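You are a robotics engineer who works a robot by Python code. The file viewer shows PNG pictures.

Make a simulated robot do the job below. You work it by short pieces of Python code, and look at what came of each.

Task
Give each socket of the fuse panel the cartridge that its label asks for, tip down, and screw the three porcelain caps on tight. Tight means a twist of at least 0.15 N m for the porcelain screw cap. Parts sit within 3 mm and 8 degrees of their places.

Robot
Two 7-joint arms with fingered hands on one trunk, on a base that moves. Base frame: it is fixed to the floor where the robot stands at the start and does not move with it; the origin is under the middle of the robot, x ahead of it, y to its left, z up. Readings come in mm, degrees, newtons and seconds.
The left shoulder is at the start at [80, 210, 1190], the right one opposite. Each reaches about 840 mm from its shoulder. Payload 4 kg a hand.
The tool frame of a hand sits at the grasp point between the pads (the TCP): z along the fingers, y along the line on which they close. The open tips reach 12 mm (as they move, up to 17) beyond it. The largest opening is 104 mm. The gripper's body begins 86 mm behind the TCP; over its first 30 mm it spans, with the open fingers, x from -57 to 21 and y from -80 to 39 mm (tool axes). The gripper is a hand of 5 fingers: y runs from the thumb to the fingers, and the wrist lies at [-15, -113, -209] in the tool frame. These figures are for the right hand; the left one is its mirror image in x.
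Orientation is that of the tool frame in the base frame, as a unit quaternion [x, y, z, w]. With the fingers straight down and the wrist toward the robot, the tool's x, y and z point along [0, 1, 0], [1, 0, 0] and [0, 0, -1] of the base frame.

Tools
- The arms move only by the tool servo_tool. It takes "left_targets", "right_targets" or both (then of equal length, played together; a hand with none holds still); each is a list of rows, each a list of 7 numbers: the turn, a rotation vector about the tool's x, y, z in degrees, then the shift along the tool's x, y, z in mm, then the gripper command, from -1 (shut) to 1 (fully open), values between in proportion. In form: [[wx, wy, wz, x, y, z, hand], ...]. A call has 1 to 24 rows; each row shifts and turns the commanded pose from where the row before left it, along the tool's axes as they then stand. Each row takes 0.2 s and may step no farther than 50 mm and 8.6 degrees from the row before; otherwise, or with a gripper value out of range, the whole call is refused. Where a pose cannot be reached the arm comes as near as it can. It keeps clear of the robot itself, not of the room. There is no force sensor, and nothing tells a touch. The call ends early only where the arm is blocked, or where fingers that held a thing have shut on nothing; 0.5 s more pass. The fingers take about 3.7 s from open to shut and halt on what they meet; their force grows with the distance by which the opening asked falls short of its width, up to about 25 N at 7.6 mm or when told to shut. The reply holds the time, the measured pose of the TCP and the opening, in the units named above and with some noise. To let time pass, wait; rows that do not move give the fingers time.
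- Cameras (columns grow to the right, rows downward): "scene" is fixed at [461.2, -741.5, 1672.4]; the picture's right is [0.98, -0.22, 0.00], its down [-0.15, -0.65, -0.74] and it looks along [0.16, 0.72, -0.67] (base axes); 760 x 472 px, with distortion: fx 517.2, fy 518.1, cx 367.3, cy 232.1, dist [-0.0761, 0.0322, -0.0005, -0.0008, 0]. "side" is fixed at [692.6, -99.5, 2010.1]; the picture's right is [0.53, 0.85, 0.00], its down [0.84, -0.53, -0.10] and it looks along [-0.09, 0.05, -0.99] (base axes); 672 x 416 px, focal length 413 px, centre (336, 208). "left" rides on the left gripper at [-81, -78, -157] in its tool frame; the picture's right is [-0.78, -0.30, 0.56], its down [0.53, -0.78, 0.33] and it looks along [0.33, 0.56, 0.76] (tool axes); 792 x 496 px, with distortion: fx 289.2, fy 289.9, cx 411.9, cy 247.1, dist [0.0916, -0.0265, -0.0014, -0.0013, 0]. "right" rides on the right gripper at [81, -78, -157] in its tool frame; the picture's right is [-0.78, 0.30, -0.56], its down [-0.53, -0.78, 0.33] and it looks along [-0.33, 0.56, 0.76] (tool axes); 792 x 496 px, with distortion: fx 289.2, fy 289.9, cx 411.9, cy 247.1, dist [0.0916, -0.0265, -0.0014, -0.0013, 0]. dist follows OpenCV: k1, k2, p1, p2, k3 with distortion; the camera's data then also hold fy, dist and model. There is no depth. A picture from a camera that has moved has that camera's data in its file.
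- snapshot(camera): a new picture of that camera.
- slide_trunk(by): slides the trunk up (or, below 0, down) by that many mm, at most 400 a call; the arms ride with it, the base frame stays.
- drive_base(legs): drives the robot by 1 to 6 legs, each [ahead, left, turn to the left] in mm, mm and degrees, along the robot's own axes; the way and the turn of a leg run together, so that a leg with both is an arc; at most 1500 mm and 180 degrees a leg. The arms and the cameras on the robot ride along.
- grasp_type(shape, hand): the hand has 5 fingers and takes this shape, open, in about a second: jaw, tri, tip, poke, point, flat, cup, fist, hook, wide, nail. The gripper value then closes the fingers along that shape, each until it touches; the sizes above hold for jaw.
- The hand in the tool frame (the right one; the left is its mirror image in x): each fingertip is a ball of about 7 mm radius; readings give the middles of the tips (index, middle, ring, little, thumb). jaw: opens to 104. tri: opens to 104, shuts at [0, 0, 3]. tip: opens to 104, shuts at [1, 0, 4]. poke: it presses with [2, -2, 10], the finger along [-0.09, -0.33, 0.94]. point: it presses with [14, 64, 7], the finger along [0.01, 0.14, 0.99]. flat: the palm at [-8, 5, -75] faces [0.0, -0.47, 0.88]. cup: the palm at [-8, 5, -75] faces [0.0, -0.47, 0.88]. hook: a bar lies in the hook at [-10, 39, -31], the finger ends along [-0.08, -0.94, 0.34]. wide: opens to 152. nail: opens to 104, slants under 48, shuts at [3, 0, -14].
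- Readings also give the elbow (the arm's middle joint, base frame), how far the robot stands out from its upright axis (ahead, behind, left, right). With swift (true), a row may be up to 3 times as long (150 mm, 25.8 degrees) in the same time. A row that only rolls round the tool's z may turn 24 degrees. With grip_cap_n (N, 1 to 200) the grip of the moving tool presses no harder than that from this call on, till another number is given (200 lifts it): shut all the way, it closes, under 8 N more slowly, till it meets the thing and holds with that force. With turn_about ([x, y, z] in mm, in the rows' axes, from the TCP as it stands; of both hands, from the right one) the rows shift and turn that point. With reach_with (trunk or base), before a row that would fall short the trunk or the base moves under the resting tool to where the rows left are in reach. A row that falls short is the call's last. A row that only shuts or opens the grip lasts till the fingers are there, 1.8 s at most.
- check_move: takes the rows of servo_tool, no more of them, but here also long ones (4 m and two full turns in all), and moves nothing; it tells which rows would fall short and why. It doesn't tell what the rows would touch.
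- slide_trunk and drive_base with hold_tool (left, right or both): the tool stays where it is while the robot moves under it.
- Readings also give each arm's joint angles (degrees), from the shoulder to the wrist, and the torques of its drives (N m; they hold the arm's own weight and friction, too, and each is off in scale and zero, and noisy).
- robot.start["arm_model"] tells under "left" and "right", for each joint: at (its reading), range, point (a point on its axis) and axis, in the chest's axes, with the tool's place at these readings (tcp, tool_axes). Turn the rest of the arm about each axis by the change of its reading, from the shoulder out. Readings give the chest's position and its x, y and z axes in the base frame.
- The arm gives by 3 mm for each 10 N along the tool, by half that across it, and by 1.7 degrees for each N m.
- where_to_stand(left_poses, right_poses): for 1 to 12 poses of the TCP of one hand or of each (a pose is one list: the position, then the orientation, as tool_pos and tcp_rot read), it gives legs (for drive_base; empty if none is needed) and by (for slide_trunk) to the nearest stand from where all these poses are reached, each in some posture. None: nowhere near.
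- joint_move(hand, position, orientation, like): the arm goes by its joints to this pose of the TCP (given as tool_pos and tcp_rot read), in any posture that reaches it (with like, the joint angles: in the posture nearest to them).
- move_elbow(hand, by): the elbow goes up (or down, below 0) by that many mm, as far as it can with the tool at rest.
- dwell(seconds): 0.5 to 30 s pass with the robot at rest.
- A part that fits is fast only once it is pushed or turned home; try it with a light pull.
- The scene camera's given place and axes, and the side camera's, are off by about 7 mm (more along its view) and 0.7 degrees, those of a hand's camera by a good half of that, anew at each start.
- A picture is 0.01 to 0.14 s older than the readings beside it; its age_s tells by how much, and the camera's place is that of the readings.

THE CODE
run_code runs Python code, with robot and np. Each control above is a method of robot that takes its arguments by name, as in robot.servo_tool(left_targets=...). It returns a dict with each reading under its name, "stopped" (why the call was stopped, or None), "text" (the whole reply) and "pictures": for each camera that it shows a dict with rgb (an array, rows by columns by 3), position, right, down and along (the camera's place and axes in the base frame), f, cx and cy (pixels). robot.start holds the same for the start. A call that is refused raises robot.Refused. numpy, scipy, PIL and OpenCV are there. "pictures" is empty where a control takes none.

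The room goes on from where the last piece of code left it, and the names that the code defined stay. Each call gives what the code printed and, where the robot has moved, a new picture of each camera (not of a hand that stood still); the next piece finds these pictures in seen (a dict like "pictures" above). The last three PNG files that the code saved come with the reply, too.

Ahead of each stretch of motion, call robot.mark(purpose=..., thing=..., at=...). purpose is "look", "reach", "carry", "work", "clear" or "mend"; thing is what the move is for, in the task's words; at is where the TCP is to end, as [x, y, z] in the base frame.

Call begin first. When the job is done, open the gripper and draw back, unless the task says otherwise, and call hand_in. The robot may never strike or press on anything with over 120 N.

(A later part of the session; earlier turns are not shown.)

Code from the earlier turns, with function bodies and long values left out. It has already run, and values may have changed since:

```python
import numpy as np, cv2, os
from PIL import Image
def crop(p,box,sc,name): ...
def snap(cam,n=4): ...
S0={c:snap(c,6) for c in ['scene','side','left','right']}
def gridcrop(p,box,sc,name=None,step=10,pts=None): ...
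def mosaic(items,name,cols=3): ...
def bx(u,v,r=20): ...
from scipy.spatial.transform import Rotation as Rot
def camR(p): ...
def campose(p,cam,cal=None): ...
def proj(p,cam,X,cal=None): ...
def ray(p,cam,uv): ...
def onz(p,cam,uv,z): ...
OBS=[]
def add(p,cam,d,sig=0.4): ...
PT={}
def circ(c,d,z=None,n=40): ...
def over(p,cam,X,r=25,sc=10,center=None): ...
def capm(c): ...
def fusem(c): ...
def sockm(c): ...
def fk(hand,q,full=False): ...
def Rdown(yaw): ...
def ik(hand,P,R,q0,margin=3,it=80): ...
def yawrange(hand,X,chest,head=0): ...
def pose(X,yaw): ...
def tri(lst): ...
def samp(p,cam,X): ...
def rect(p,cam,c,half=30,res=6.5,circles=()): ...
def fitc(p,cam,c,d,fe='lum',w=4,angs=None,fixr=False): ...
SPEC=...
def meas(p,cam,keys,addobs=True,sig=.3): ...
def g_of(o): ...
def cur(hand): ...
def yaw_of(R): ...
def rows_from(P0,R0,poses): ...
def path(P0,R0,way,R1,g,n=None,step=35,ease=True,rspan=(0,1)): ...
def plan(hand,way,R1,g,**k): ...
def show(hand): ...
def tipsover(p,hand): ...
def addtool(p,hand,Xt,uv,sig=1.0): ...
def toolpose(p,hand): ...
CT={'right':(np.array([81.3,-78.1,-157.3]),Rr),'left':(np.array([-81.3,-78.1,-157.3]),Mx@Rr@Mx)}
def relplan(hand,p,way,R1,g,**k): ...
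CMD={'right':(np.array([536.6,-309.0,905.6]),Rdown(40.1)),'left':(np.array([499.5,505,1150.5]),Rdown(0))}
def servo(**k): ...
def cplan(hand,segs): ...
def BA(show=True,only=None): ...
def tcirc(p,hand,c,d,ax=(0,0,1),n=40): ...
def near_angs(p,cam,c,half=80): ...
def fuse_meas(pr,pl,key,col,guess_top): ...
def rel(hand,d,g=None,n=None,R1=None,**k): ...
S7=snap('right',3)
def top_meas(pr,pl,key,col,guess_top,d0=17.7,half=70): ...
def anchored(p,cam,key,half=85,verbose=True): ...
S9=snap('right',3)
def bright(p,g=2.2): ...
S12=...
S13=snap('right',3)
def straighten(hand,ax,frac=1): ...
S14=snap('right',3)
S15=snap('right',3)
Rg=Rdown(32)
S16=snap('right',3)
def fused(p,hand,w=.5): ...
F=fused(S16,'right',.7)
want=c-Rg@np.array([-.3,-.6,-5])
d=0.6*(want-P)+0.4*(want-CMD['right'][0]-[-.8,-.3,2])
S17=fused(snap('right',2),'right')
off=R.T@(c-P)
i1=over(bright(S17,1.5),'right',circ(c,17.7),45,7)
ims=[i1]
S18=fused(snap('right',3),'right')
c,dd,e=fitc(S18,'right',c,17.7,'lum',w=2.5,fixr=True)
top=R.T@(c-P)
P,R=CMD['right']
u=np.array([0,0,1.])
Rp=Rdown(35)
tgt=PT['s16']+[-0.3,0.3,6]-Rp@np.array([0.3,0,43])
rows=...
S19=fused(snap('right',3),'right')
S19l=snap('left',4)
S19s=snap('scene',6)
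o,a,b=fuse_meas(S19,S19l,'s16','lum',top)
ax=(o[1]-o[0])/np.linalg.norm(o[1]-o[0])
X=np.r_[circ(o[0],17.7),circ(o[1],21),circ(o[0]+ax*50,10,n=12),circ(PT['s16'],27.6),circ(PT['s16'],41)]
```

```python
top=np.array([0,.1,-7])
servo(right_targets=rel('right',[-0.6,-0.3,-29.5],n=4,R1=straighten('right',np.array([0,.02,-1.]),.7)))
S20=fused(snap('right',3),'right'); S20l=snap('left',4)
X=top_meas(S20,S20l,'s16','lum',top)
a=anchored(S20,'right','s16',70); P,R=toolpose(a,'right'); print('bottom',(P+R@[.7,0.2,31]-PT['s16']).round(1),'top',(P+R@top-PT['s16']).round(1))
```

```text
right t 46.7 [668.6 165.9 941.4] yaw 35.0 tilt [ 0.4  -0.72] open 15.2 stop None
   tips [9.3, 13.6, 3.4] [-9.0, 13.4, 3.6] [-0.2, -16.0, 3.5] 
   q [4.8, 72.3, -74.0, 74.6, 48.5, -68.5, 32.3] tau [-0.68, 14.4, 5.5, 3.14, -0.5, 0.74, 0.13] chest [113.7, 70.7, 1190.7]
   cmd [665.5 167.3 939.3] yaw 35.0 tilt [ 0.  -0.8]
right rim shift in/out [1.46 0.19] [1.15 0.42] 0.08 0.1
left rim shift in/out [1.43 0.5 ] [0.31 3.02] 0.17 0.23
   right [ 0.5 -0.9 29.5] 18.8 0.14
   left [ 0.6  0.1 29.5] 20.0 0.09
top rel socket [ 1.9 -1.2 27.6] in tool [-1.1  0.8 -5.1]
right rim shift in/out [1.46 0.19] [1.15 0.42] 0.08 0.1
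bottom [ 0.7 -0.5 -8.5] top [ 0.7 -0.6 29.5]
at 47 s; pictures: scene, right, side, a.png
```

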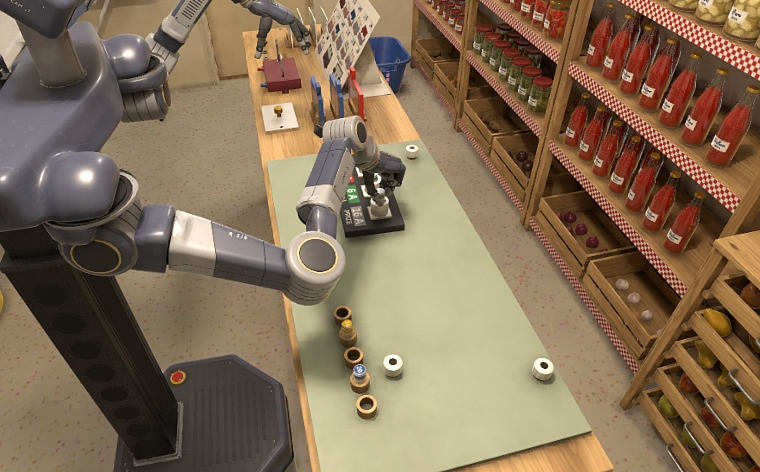

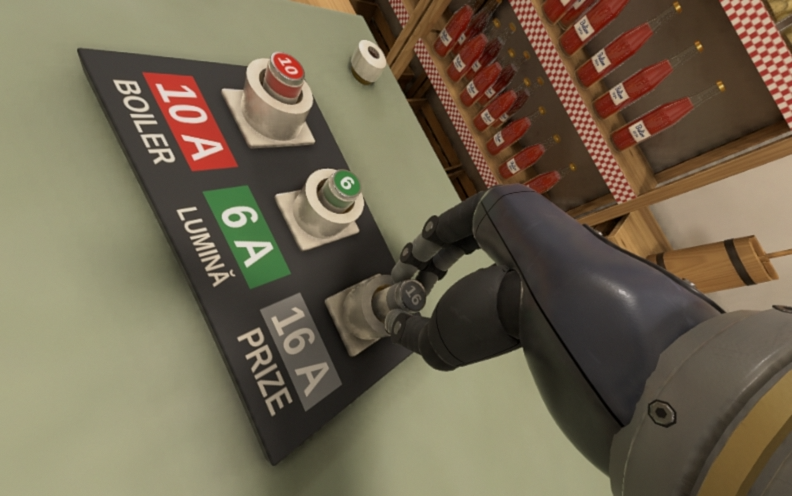

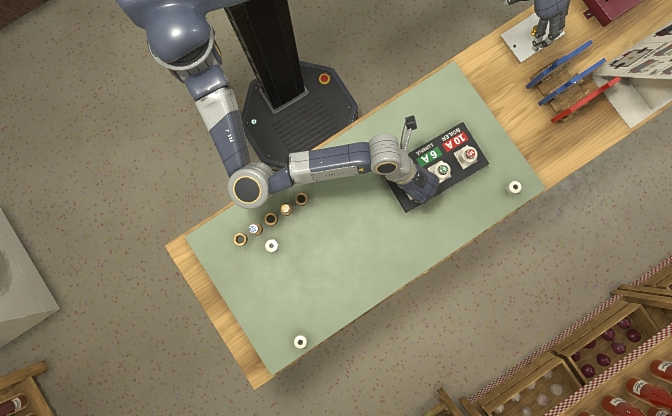

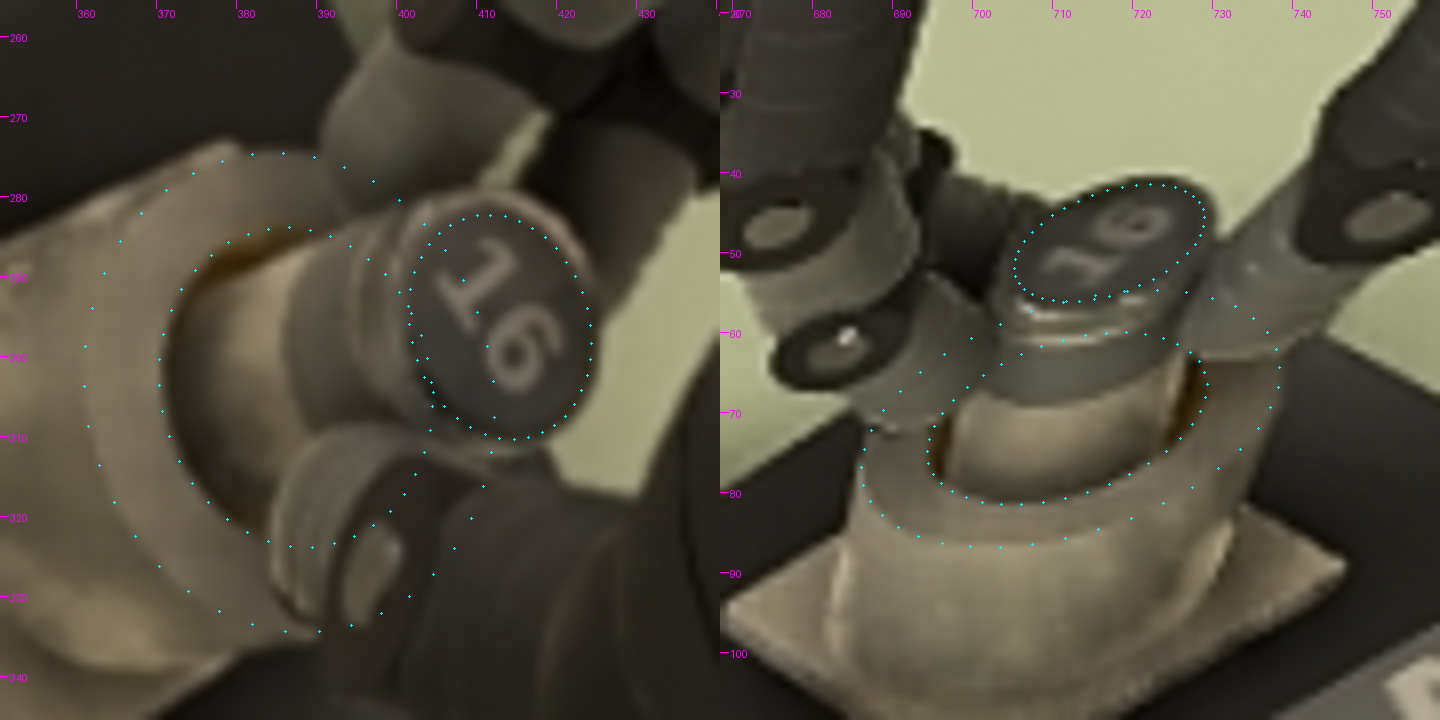

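```python
P,R=CMD['right']
servo(right_targets=cplan('right',[([P+[-.4,0.5,-2]],R,-1,dict(n=1)),([P+[-.4,0.6,-10]],R,-1,dict(n=3,ease=False))]))
S21=fused(snap('right',3),'right'); S21l=snap('left',4)
X=top_meas(S21,S21l,'s16','lum',top)
# more views for the calibration
for p in (S19,S20,S21): meas(p,'right',['cC'])
for p,ks in ((S13,['cC','s16']),(S14,['cC','s16']),(S15,['cC','s16']),(S9,['s6']),(S7,['s6']),(S17,['cA']),(S12,['f25','cB'])): meas(p,'right',ks)
BA();
```

```text
right t 47.8 [665.8 166.9 931.2] yaw 35.0 tilt [ 0.4  -0.72] open 15.3 stop None
   tips [9.3, 13.6, 3.4] [-9.0, 13.4, 3.6] [-0.2, -16.0, 3.5] 
   q [4.9, 71.1, -74.6, 74.5, 47.5, -67.5, 32.5] tau [-0.41, 13.43, 5.2, 3.18, -0.38, 0.65, 0.1] chest [113.6, 70.7, 1190.7]
   cmd [665.1 167.9 929.3] yaw 35.0 tilt [ 0.  -0.8]
right rim shift in/out [-0.31  0.3 ] [-0.92  1.65] 0.07 0.19
left rim shift in/out [1.43 0.34] [-1.3   1.14] 0.17 0.2
   right [ 0.1 -0.5 18.6] 18.9 0.14
   left [ 0.7 -0.8 18.6] 20.2 0.08
top rel socket [ 0.3 -0.6 18.8] in tool [-0.1 -0.2 -7.2]
right cC [813.8 403.9 893. ] d 13.9 err 0.1 shift [ 0.8 -1.1]
right cC [814.2 404.7 893. ] d 14.0 err 0.1 shift [ 1.2 -0.3]
right cC [811.8 402.7 893. ] d 14.0 err 0.1 shift [-1.2 -2.3]
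right cC [815.1 403.5 893. ] d 13.7 err 0.1 shift [ 2.1 -1.5]
right s16 [667.8 167.9 919.8] d 27.6 err 0.05 shift [1.5 0.4]
right cC [816.2 405.5 893. ] d 14.0 err 0.1 shift [3.2 0.5]
right s16 [668.5 168.1 919.8] d 27.9 err 0.0 shift [2.3 0.6]
right cC [815.4 403.5 893. ] d 14.1 err 0.13 shift [ 2.4 -1.5]
right s16 [667.9 166.1 919.8] d 27.9 err 0.01 shift [ 1.6 -1.4]
right s6 [670.3 252.7 919.8] d 27.9 err 0.01 shift [1.6 0.1]
right s6 [669.3 253.2 919.8] d 27.8 err 0.01 shift [0.5 0.6]
right cA [ 596.2 -244.3  893. ] d 14.3 err 0.09 shift [ 1.1 -0.6]
right f25 [ 529.8 -159.4  912.1] d 17.9 err 0.01 shift [-0.2 -1. ]
right cB [ 851.1 -310.8  893. ] d 13.7 err 0.25 shift [-0.8 -0.6]
scene [ -0.16  -0.76   0.06 -12.06   3.47  -0.21] [0.11 0.16 0.15 3.38 2.36 2.13]
side [-0.17 -0.03  0.21  0.16  0.75 -3.72] [0.21 0.18 0.08 3.64 4.01 1.81]
left [ 0.27  0.5  -0.14 -1.1  -0.07 -0.22] [0.19 0.19 0.15 1.71 1.76 2.04]
right [-0.37  0.16  0.34  0.91  0.32  2.04] [0.12 0.12 0.09 0.57 0.65 1.94]
cA [ 594.3 -244.   894.1] [1.3 0.6 1.7]
cB [ 850.9 -311.2  894.1] [1.7 0.8 1.8]
cC [813.6 403.8 894.1] [1.5 0.8 1.7]
f10 [ 533.3 -308.5  913.2] [1.2 0.6 1.7]
f16 [ 527.3 -109.2  913.2] [1.3 0.6 1.7]
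f20 [ 531.9 -258.6  913.2] [1.2 0.5 1.7]
f25 [ 529.3 -158.7  913.3] [1.2 0.6 1.6]
f6 [ 530.6 -208.6  913.2] [1.2 0.5 1.6]
s10 [672.  337.4 920.5] [1.4 0.7 1.7]
s16 [666.4 167.2 920.4] [1.3 0.6 1.7]
s6 [669.2 252.3 920.5] [1.3 0.5 1.7]
rms 0.42 tool res [-0.5 -0.3  0.2  0.2  0.2  0.1]
at 48 s; pictures: scene, right, side, a.png
```

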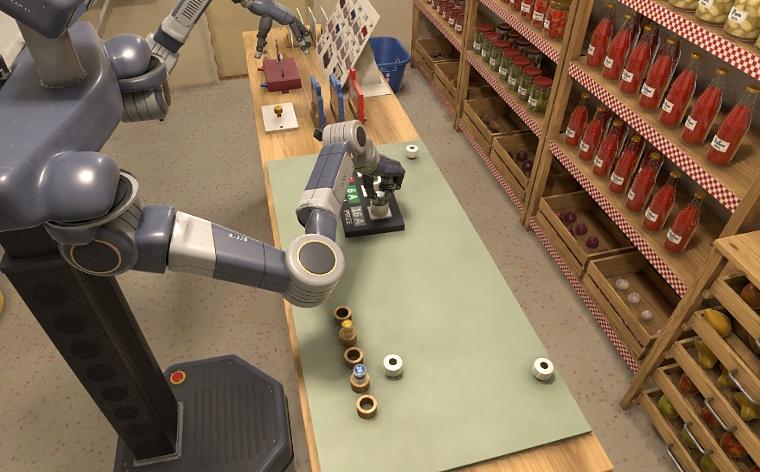

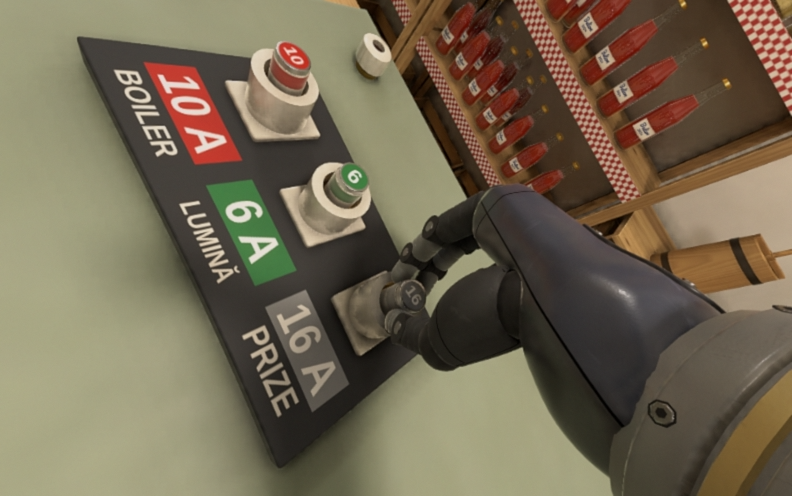

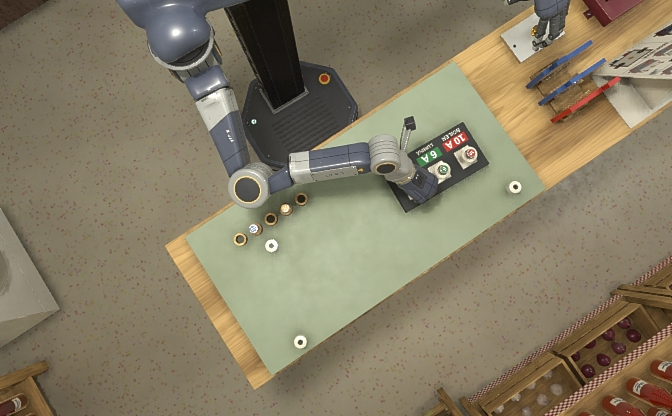

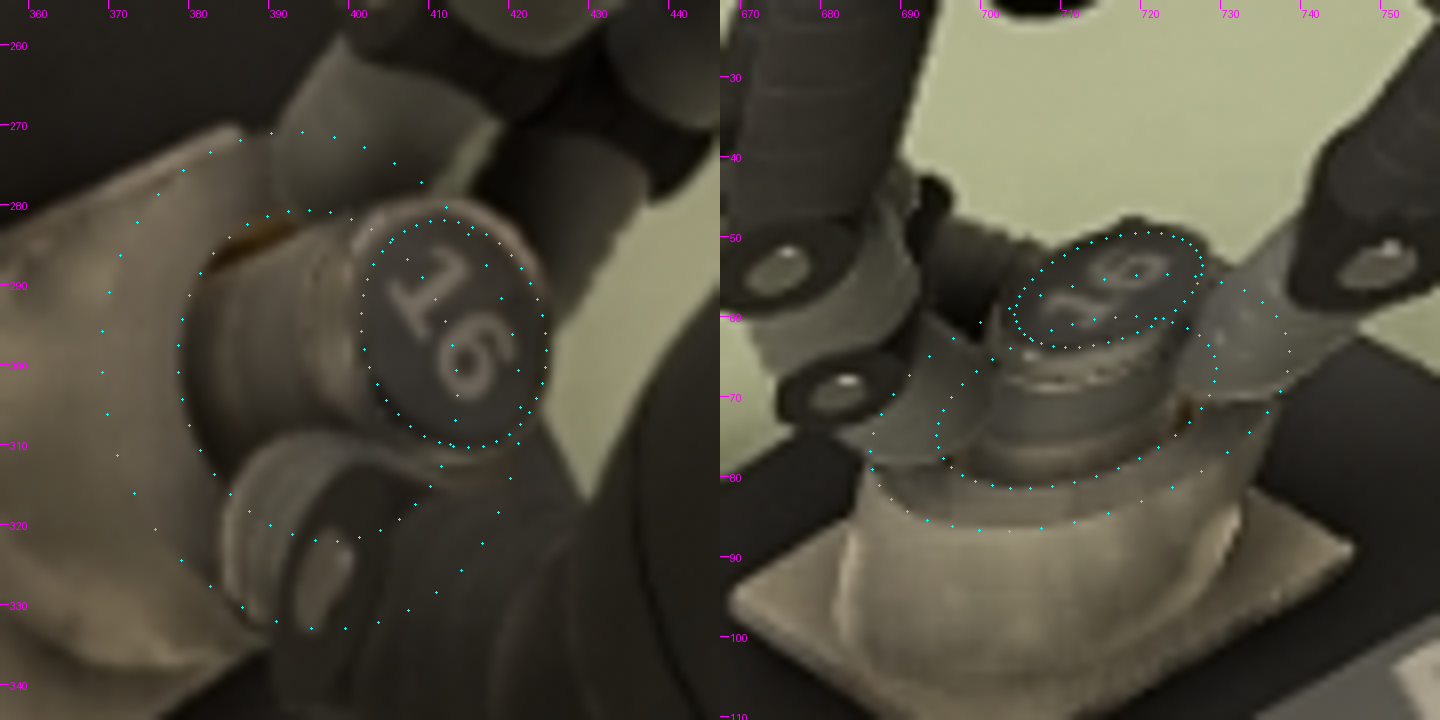

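```python
robot.mark(purpose='clear',thing='16 A cartridge',at=[666,167,960])
servo(right_targets=[[0,0,0,0,0,0,g_of(36)]],quiet=True)
Rg=Rdown(-15); G=g_of(50)
tgt=PT['cB']+[0,0,24]
P,R=CMD['right']
rows=cplan('right',[([P+[0,0,12]],R,G,dict(n=1)),([P+[0,0,32]],R,G,dict(n=1)),([P+[10,-28,42],tgt+[-14,32,22],tgt],Rg,G,dict(n=15))])
print(robot.check_move(right_targets=rows+[[0,0,0,0,0,30,G]])['text'])
robot.mark(purpose='reach',thing='porcelain cap',at=[851,-311,888])
servo(right_targets=rows)
S22=fused(snap('right',3),'right'); S22s=snap('scene',6)
print(toolpose(S22,'right')[0]); meas(S22,'right',['cB'])
c=PT['cB']; M=np.r_[circ(c,33),circ(c,14),circ(c,33,c[2]-20),circ(c,26,863)]
M2=np.concatenate([np.r_[circ(PT[k],41),circ(PT[k],21,PT[k][2]+19)] for k in('s10','s6','s16')])
mosaic([over(bright(S22,1.5),'right',M,35,10),over(S22s,'scene',M2,35,10)],'a.png',2)
```

```text
every row is in reach
right fingertips at the last pose, as now bent (base frame): [[877.0, -311.0, 888.0], [872.0, -328.0, 888.0], [836.0, -335.0, 948.0], [832.0, -347.0, 955.0], [825.0, -306.0, 888.0]]
right t 53.1 [ 849.  -313.2  921.6] yaw -15.4 tilt [0.36 0.28] open 48.5 stop None
   tips [9.0, 32.4, 3.7] [-9.0, 31.2, 3.8] [-0.1, -31.9, 2.9] 
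   q [30.7, 76.6, -63.9, 32.1, 51.6, -55.3, 16.0] tau [0.03, 17.07, 2.87, 3.95, -0.29, 0.93, 0.12] chest [115.3, 69.9, 1189.8]
   cmd [ 850.9 -311.2  918.1] yaw -15.0 tilt [-0.  0.]
[ 848.99696275 -312.7014432   921.67998056]
right cB [ 849.5 -309.7  894.1] d 14.4 err 0.28 shift [-1.4  1.5]
at 53 s; pictures: scene, right, side, a.png
```

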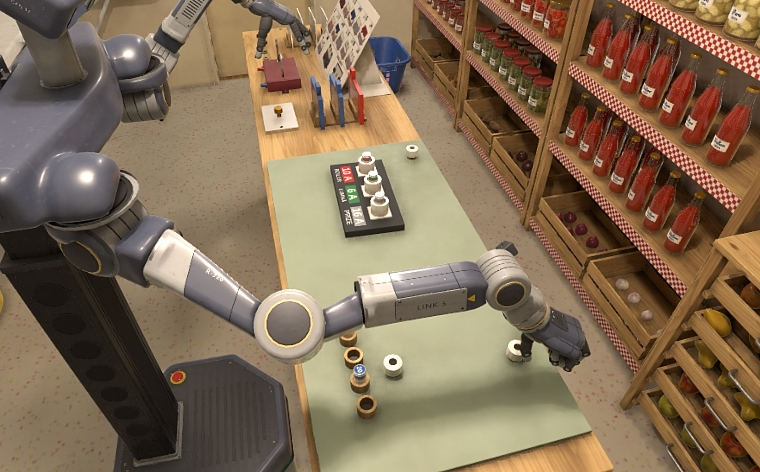

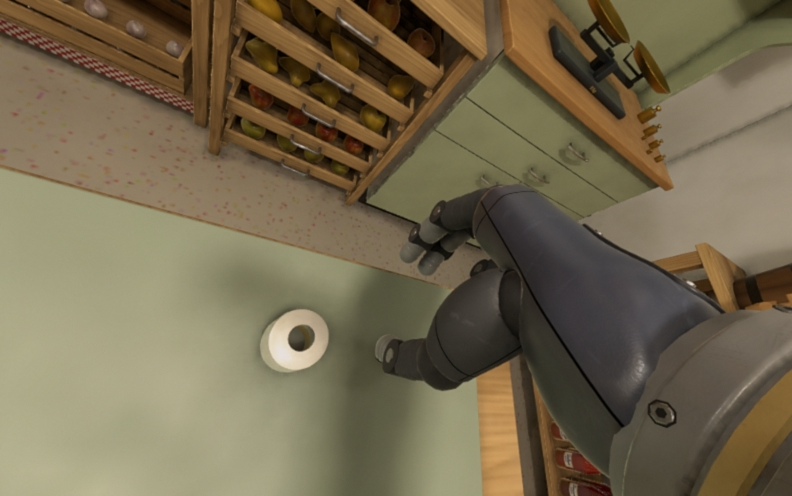

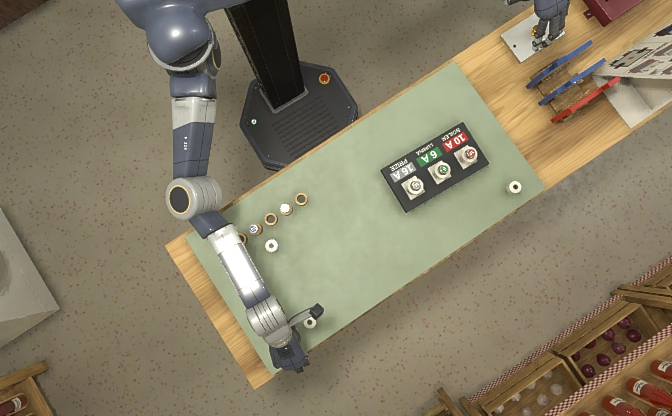

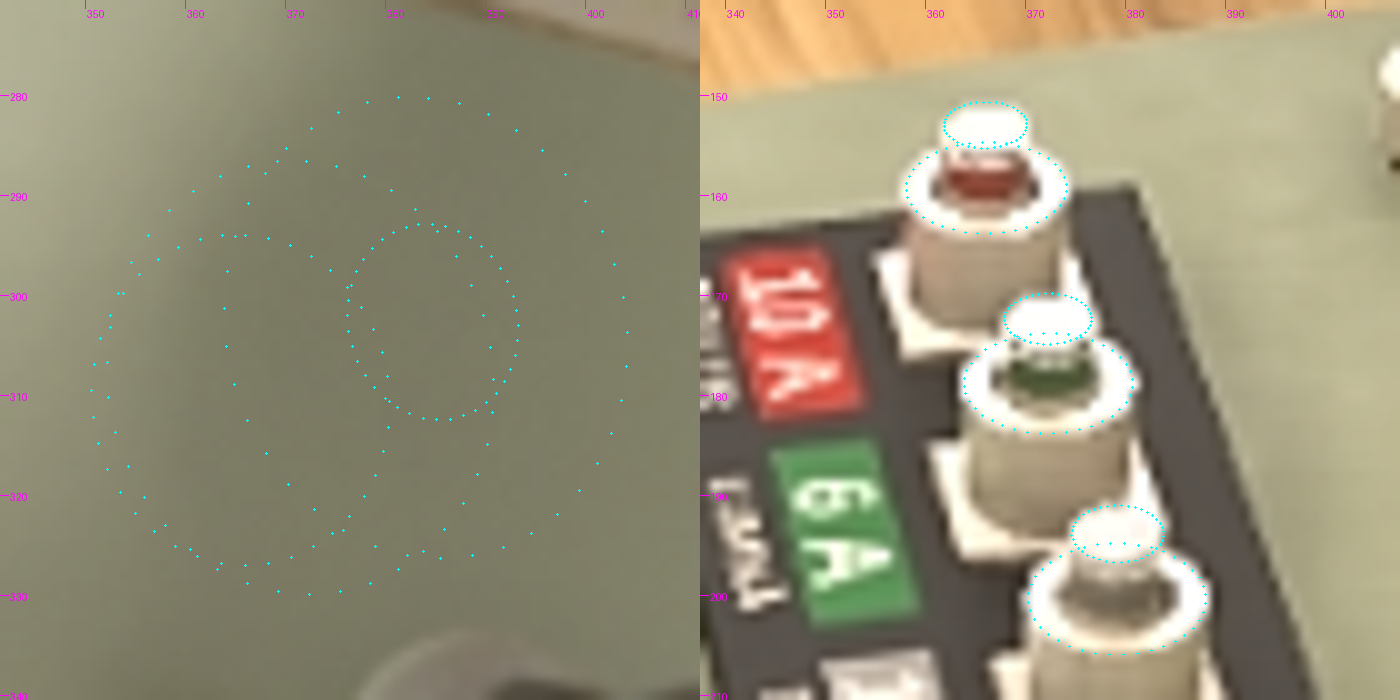

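```python
OBS[:]=[o for o in OBS if o[0] is not S22]
c=onz(S22,'right',(301.5,338.5),PT['cB'][2]); c,dd,e=fitc(S22,'right',c,14,'lum'); print(c,dd,e, fitc(S22,'right',c,33,'dark'))
PT['cB2']=c; SPEC['cB2']=(14,'lum')
S22d=snap('side',6); S22b=snap('right',2); print(fitc(S22b,'right',c,14,'lum'))
ims=meas(S22,'right',['cB2'])+meas(S22s,'scene',['cA','cC'],addobs=False)+meas(S22d,'side',['cA','cC'],addobs=False)
M=np.r_[circ(c,33),circ(c,14),circ(c,33,c[2]-20)]
mosaic([over(S22,'right',M,45,6),over(S22s,'scene',M,27,10),over(S22d,'side',M,27,10)],'a.png')
Image.fromarray(np.clip(np.abs(S22d['rgb'].astype(int)-S0['side']['rgb'])*3,0,255).astype(np.uint8)).resize((1344,832)).save('b.png')
```

```text
[ 819.79524565 -259.68440267  894.07089356] 14.712540212699881 0.004448401795711497 (array([ 819.41151968, -259.05486445,  894.07089356]), np.float64(32.90894972877512), np.float64(0.09216167563580949))
(array([ 819.80289302, -259.22782863,  894.07089356]), np.float64(14.701961549265082), np.float64(0.009218768145609069))
right cB2 [ 819.8 -259.7  894.1] d 14.7 err 0.01 shift [0. 0.]
scene cA [ 594.5 -243.8  894.1] d 14.2 err 0.11 shift [0.2 0.2]
scene cC [812.6 403.8 894.1] d 11.6 err 0.23 shift [-1.  0.]
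side cA [ 594.  -244.3  894.1] d 13.0 err 0.19 shift [-0.3 -0.3]
side cC [814.  403.7 894.1] d 13.0 err 0.32 shift [ 0.4 -0. ]
at 53 s; pictures: a.png, b.png
```

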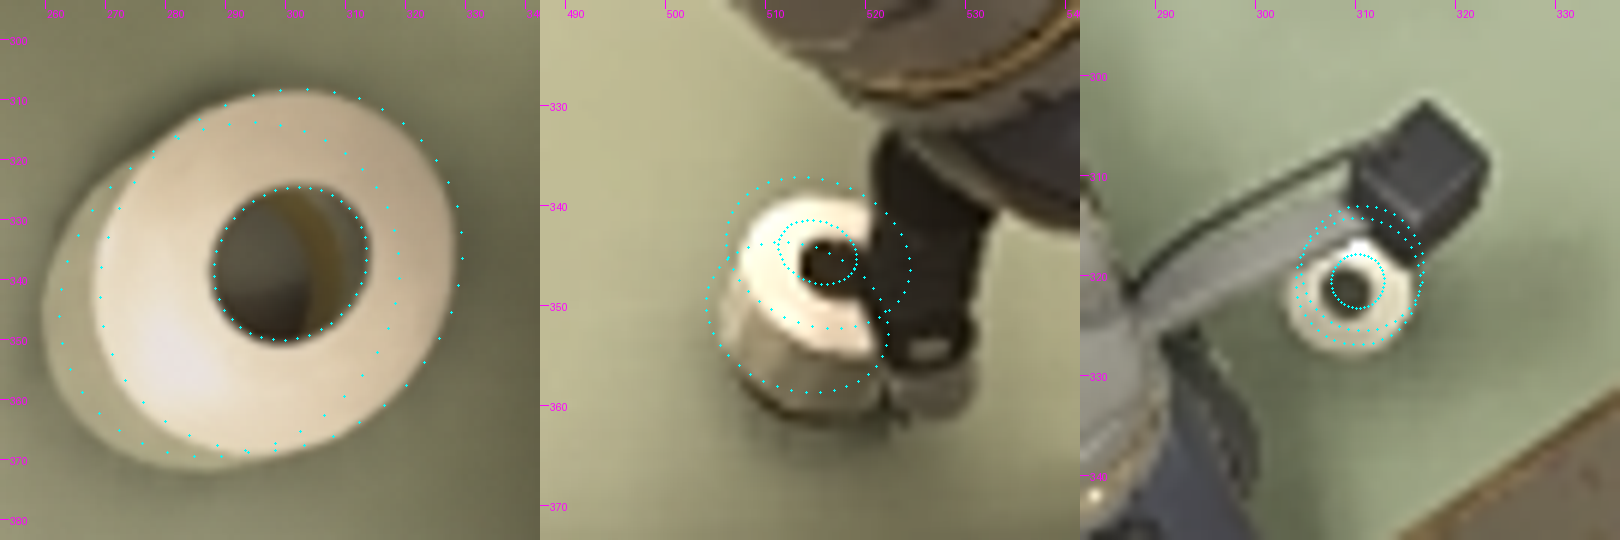

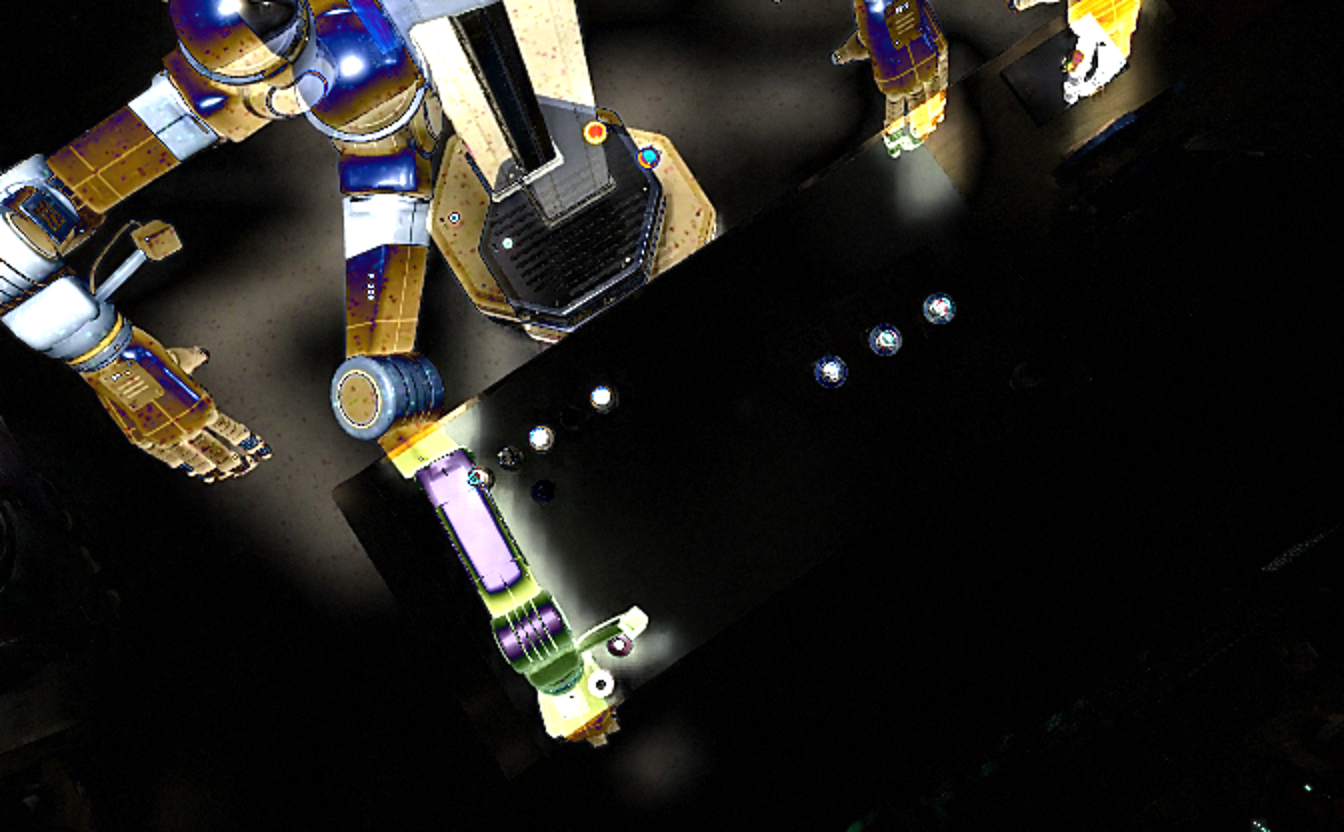

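```python
P,R=toolpose(S22,'right'); Rg=Rdown(-10)
d=PT['cB2']+[0,0,22]-P
robot.mark(purpose='reach',thing='porcelain cap',at=[820,-260,888])
servo(right_targets=rel('right',d,n=3,R1=Rg))
S23=fused(snap('right',3),'right'); P,R=toolpose(S23,'right'); c,dd,e=fitc(S23,'right',PT['cB2'],14,'lum'); print(P,c,dd,e,'in tool',R.T@(c-P))
M=np.r_[circ(c,33),circ(c,14),circ(c,33,c[2]-20),circ(c,26,863)]
over(bright(S23,1.5),'right',M,45,8).save('a.png')
```

```text
right t 54.3 [ 819.9 -260.   916.1] yaw -10.2 tilt [ 0.07 -0.09] open 48.5 stop None
   tips [9.0, 32.4, 3.7] [-9.0, 31.2, 3.8] [-0.1, -31.9, 2.9] 
   q [35.6, 72.6, -68.0, 49.7, 48.8, -59.7, 23.1] tau [-1.11, 16.6, 4.58, 3.35, -0.25, 0.8, 0.08] chest [114.5, 69.0, 1189.8]
   cmd [ 821.7 -258.2  912.5] yaw -10.0 tilt [-0.  0.]
[ 820.83697312 -259.47096231  915.96991308] [ 818.25921031 -256.2200719   894.07089356] 14.553732223454174 0.08622308844613599 in tool [ 2.77599575 -3.17168258 21.88639949]
at 54 s; pictures: scene, right, side, a.png
```

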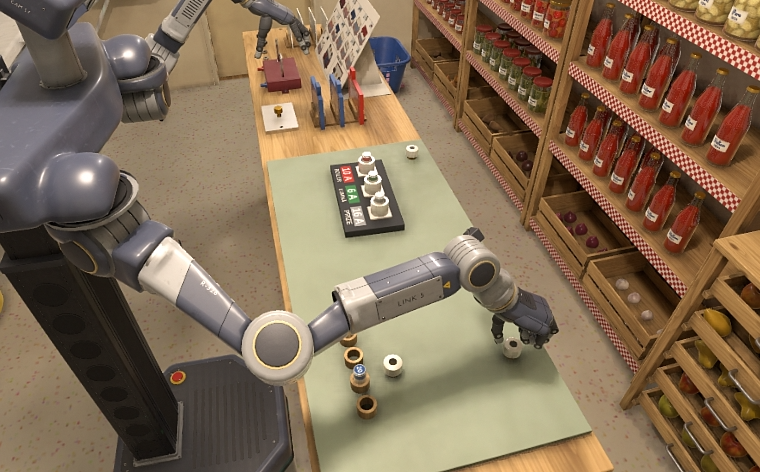

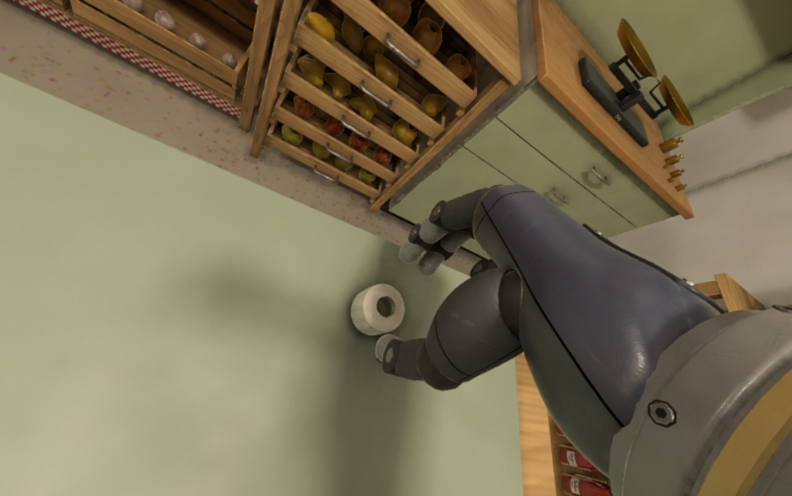

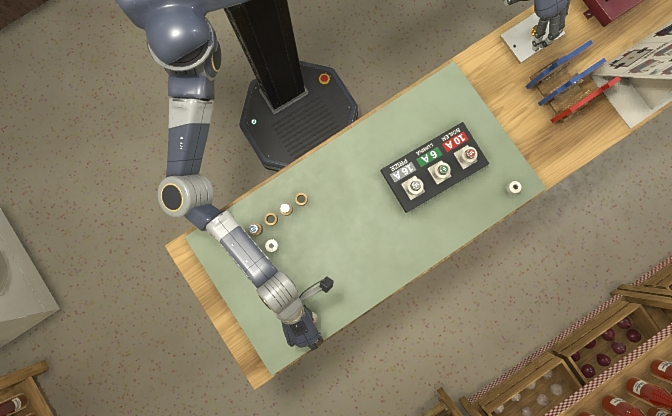

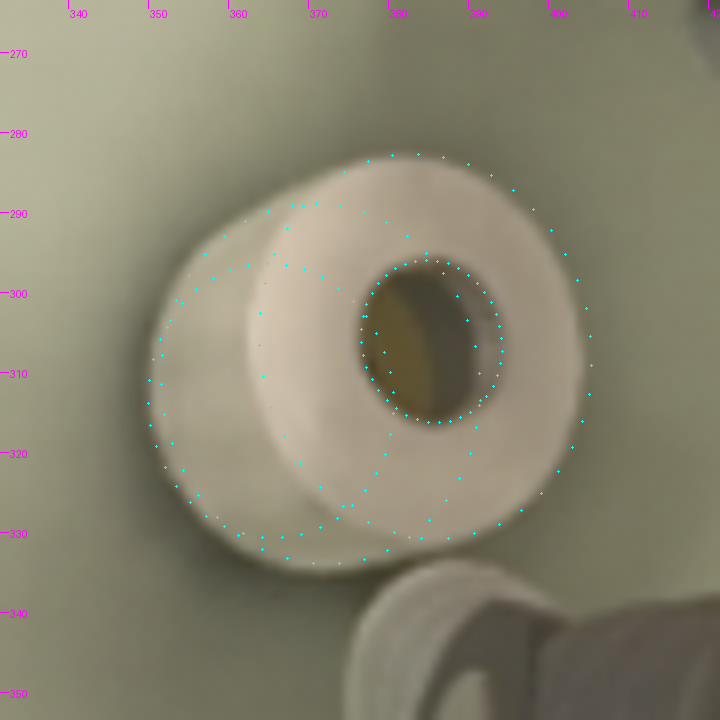

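```python
S23s=snap('scene',6); S23b=fused(snap('right',3),'right')
print(fitc(S23b,'right',c,14,'lum'))
mosaic([over(S22s,'scene',M,25,12,center=(514,348)),over(S23s,'scene',M,25,12,center=(514,348))],'a.png',2)
print(tri([(S22,'right',proj(S22,'right',PT['cB2'])[0]),(S23,'right',proj(S23,'right',c)[0])]))
```

```text
(array([ 818.27087334, -256.2351272 ,  894.07089356]), np.float64(14.565933899226758), np.float64(0.08066982893611498))
[ 821.66282736 -262.07876146  882.90516574]
at 54 s; pictures: a.png
```

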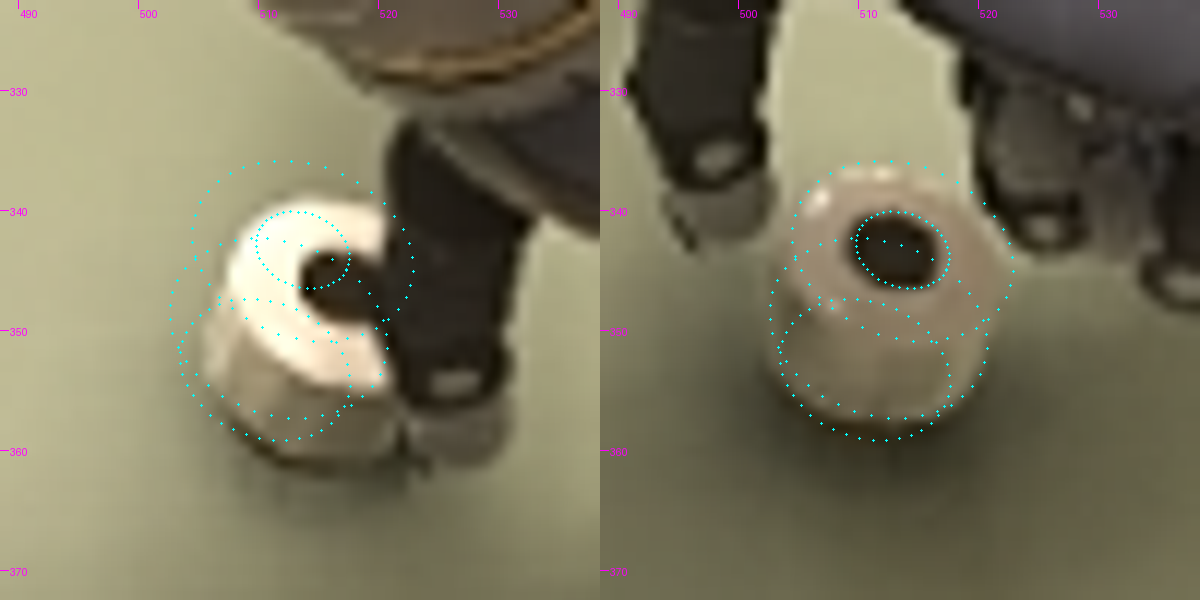

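```python
P,R=toolpose(S23,'right'); d=(c-P)*[.8,.8,1]+[0,0,-5.5]
servo(right_targets=rel('right',d,n=3))
S24=fused(snap('right',2),'right'); P,R=toolpose(S24,'right'); c,dd,e=fitc(S24,'right',c,14.3,'lum'); off=R.T@(c-P); print(P,c,dd,e,'in tool',off)
def capM(c): return np.r_[circ(c,33),circ(c,14.3),circ(c,33,c[2]-20)]
ims=[over(bright(S24,1.5),'right',capM(c),55,6)]
if np.hypot(off[0],off[1])<3 and e<.2:
    servo(right_targets=[[0,0,0,0,0,0,-1]],grip_cap_n=14)
    S25=fused(snap('right',3),'right'); P,R=toolpose(S25,'right'); c,dd,e=fitc(S25,'right',c,14.3,'lum'); top=R.T@(c-P); print(P,c,dd,e,'in tool',top)
    ims.append(over(bright(S25,1.5),'right',capM(c),55,6))
mosaic(ims,'a.png',2)
```

```text
right t 55.1 [ 820.4 -259.   887.1] yaw -10.1 tilt [0.09 0.07] open 48.5 stop None
   tips [9.0, 32.4, 3.7] [-9.0, 31.2, 3.8] [-0.1, -31.9, 2.9] 
   q [35.1, 69.9, -68.4, 48.3, 47.1, -56.8, 23.1] tau [-0.04, 15.78, 3.95, 3.88, -0.41, 0.97, 0.07] chest [114.5, 68.9, 1189.8]
   cmd [ 819.6 -255.6  885.1] yaw -10.0 tilt [-0.  0.]
[ 820.4570389  -258.30209053  887.98690744] [ 817.9989251  -255.40939735  894.07089356] 14.34840148482311 0.07150072196334713 in tool [ 2.42425526 -2.91744912 -6.08575069]
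at 55 s; pictures: scene, right, side, a.png
```

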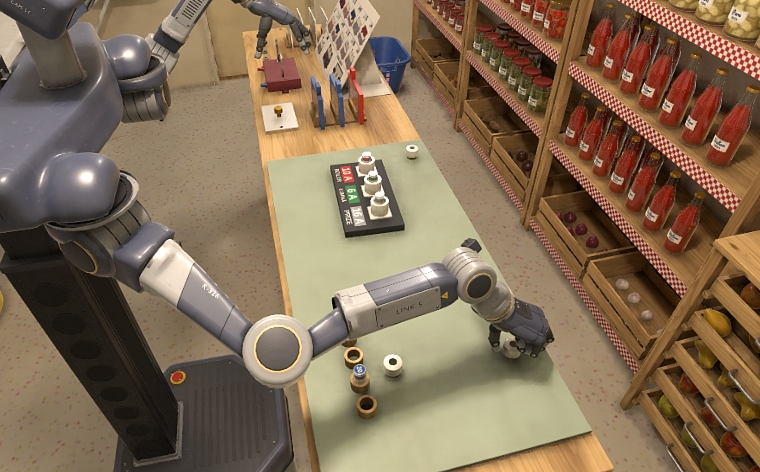

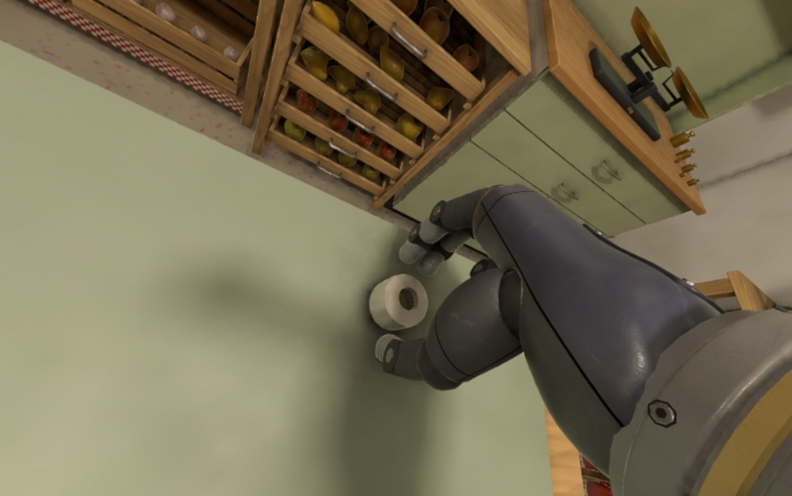

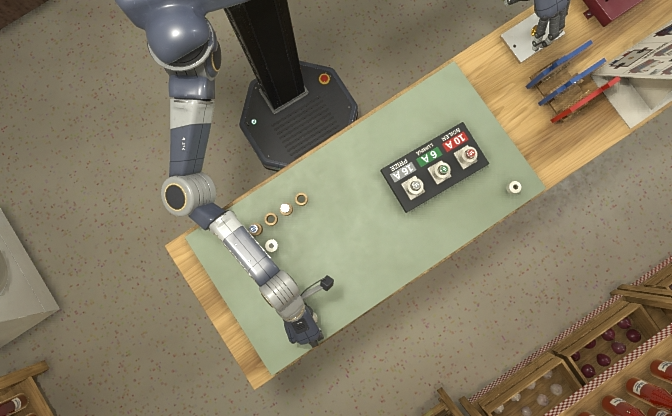

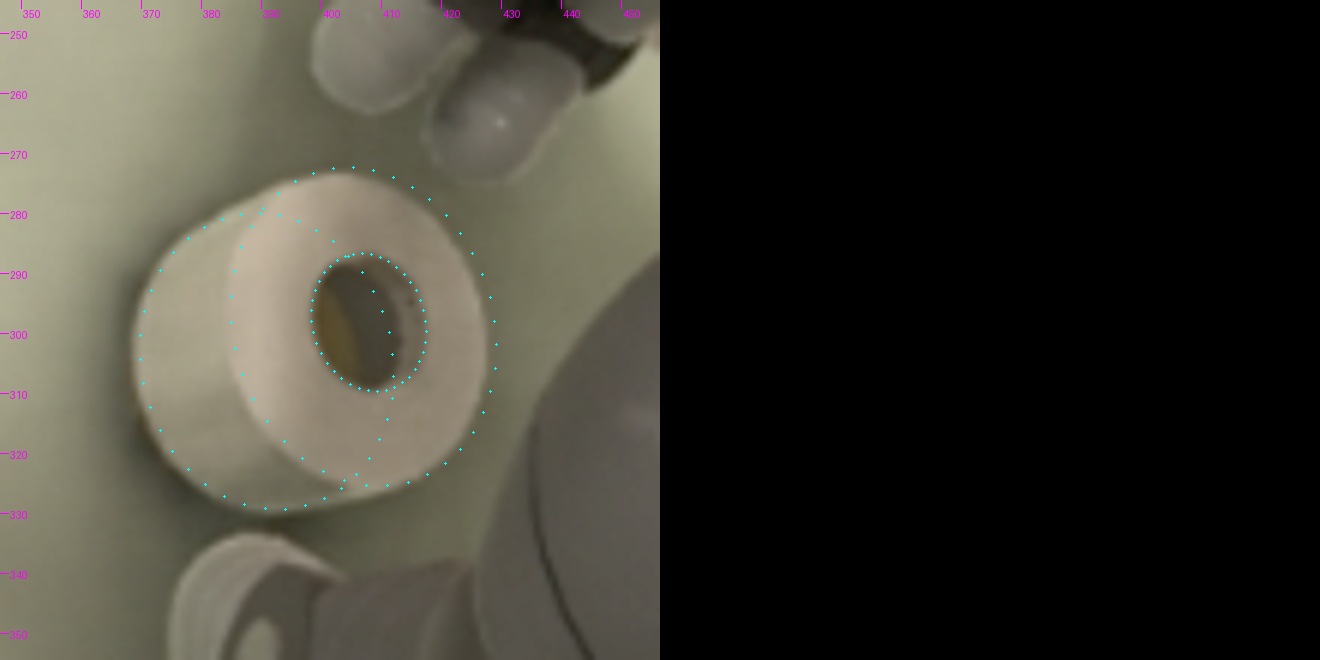

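```python
servo(right_targets=[[0,0,0,2.0,-2.3,-.5,g_of(43)],[0,0,0,0,0,0,-1]],grip_cap_n=14)
S25=fused(snap('right',3),'right'); P,R=toolpose(S25,'right'); c,dd,e=fitc(S25,'right',c,14.3,'lum'); top=R.T@(c-P); print(P,c,dd,e,'in tool',top)
over(bright(S25,1.5),'right',capM(c),55,7).save('a.png')
```

```text
right t 57.2 [ 817.5 -255.   889.8] yaw -10.3 tilt [ 0.07 -0.09] open 28.0 stop None
   tips [8.8, 18.7, 4.4] [-7.8, 21.0, 4.5] [-0.4, -20.8, 2.4] 
   q [35.3, 69.7, -68.5, 49.4, 46.6, -57.3, 23.9] tau [-0.45, 15.85, 4.23, 3.79, -0.33, 0.84, 0.09] chest [114.5, 69.0, 1189.8]
   cmd [ 817.7 -253.2  885.6] yaw -10.0 tilt [-0.  0.]
[ 817.51354228 -254.64448828  889.42446802] [ 817.92907418 -256.63568229  894.07089356] 14.55706120863304 0.08753205820302767 in tool [-1.8875097   0.77517816 -4.64361892]
at 57 s; pictures: scene, right, side, a.png
```

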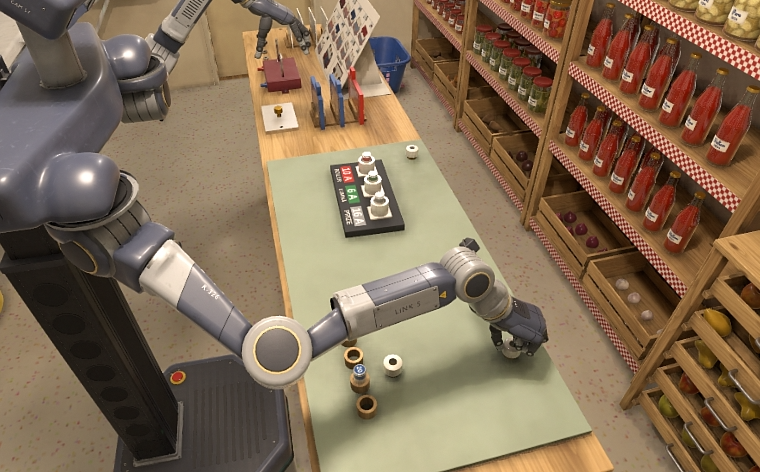

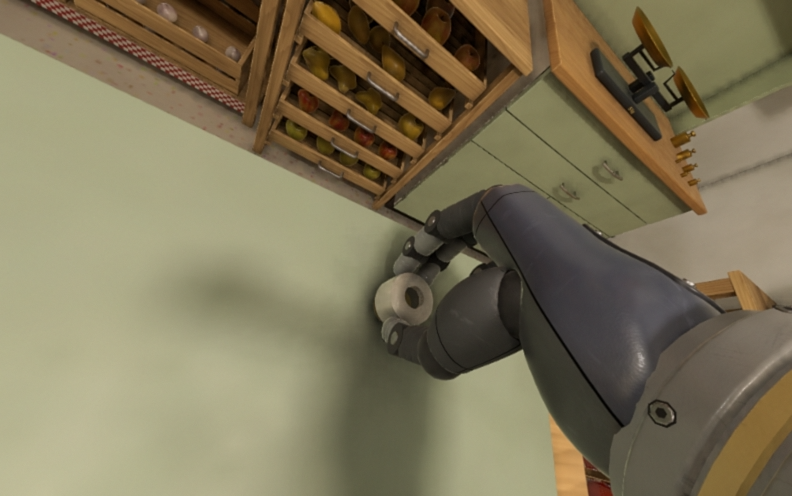

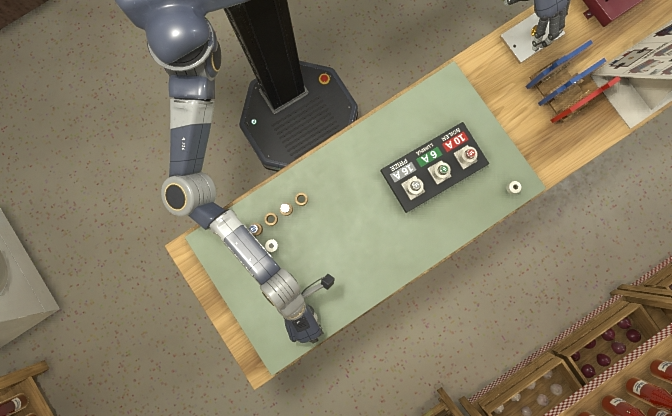

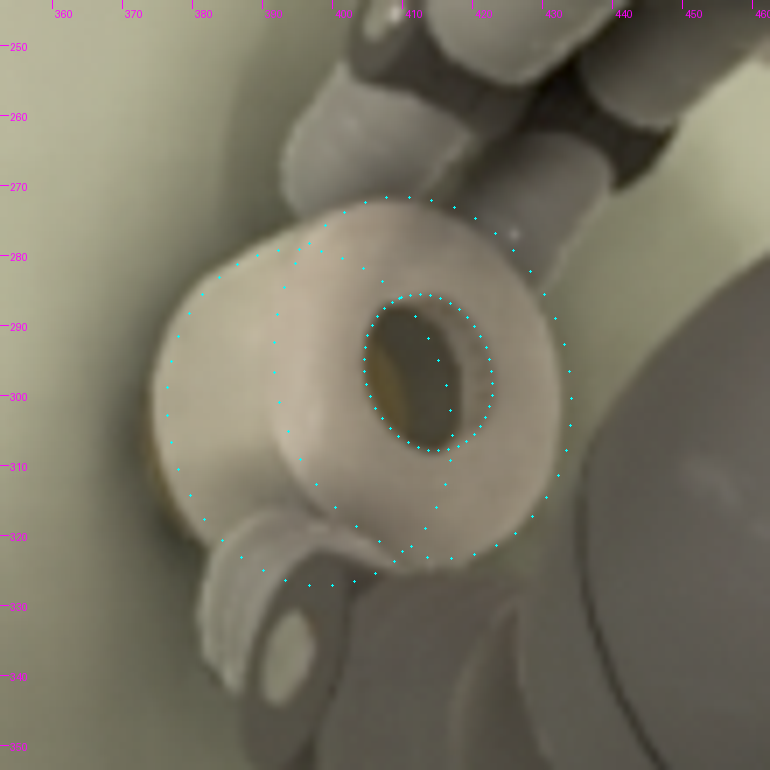

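```python
P,R=CMD['right']; Rp=Rdown(100)
tgt=PT['s16']+[0,0,19+6]-Rp@np.array([-.5,0,26.5])
rows=cplan('right',[([P+[0,0,8]],R,-1,dict(n=1)),([P+[-2,4,30]],R,-1,dict(n=1)),([P+[-14,35,70],tgt+[12,-35,14],tgt],Rp,-1,dict(n=18))])
print(robot.check_move(right_targets=rows+[[0,0,0,0,0,35,-1],[0,0,50,0,0,0,-1],[0,0,50,0,0,0,-1],[0,0,55,0,0,0,-1]])['text'])
robot.mark(purpose='carry',thing='porcelain cap',at=[666,167,940])
servo(right_targets=rows)
S26=fused(snap('right',3),'right'); S26l=snap('left',4); S26s=snap('scene',6)
def capT(p,hand,top,ax=(0,0,1)):
    ax=np.array(ax,float); top=np.array(top,float)
    return np.r_[tcirc(p,hand,top,14.3,ax,20),tcirc(p,hand,top+ax*1.2,33,ax),tcirc(p,hand,top+ax*21,33,ax),tcirc(p,hand,top+ax*31,26,ax)]
k='s16'; X=np.r_[capT(S26,'right',top),circ(PT[k],27.6),circ(PT[k],41),circ(PT[k],21,PT[k][2]+19)]
mosaic([over(bright(S26,1.5),'right',X,50,6),over(bright(S26l,1.5),'left',X,50,6),over(S26s,'scene',X,20,15)],'a.png',3)
```

```text
every row is in reach
right fingertips at the last pose, as now bent (base frame): [[685.0, 155.0, 935.0], [672.0, 144.0, 935.0], [642.0, 158.0, 1000.0], [632.0, 152.0, 1006.0], [655.0, 183.0, 936.0]]
right t 61.8 [666.9 166.5 973.4] yaw 99.5 tilt [0.23 0.02] open 26.9 stop None
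   tips [8.8, 18.7, 4.4] [-9.0, 20.9, 4.2] [-0.4, -20.8, 2.4] 
   q [-2.2, 78.5, -61.1, 43.8, 92.3, -80.7, -59.0] tau [-0.24, 15.65, 4.41, 3.78, 0.71, 0.64, 0.17] chest [114.8, 70.3, 1188.4]
   cmd [666.  167.1 971.9] yaw 100.0 tilt [-0. -0.]
at 62 s; pictures: scene, right, side, a.png
```

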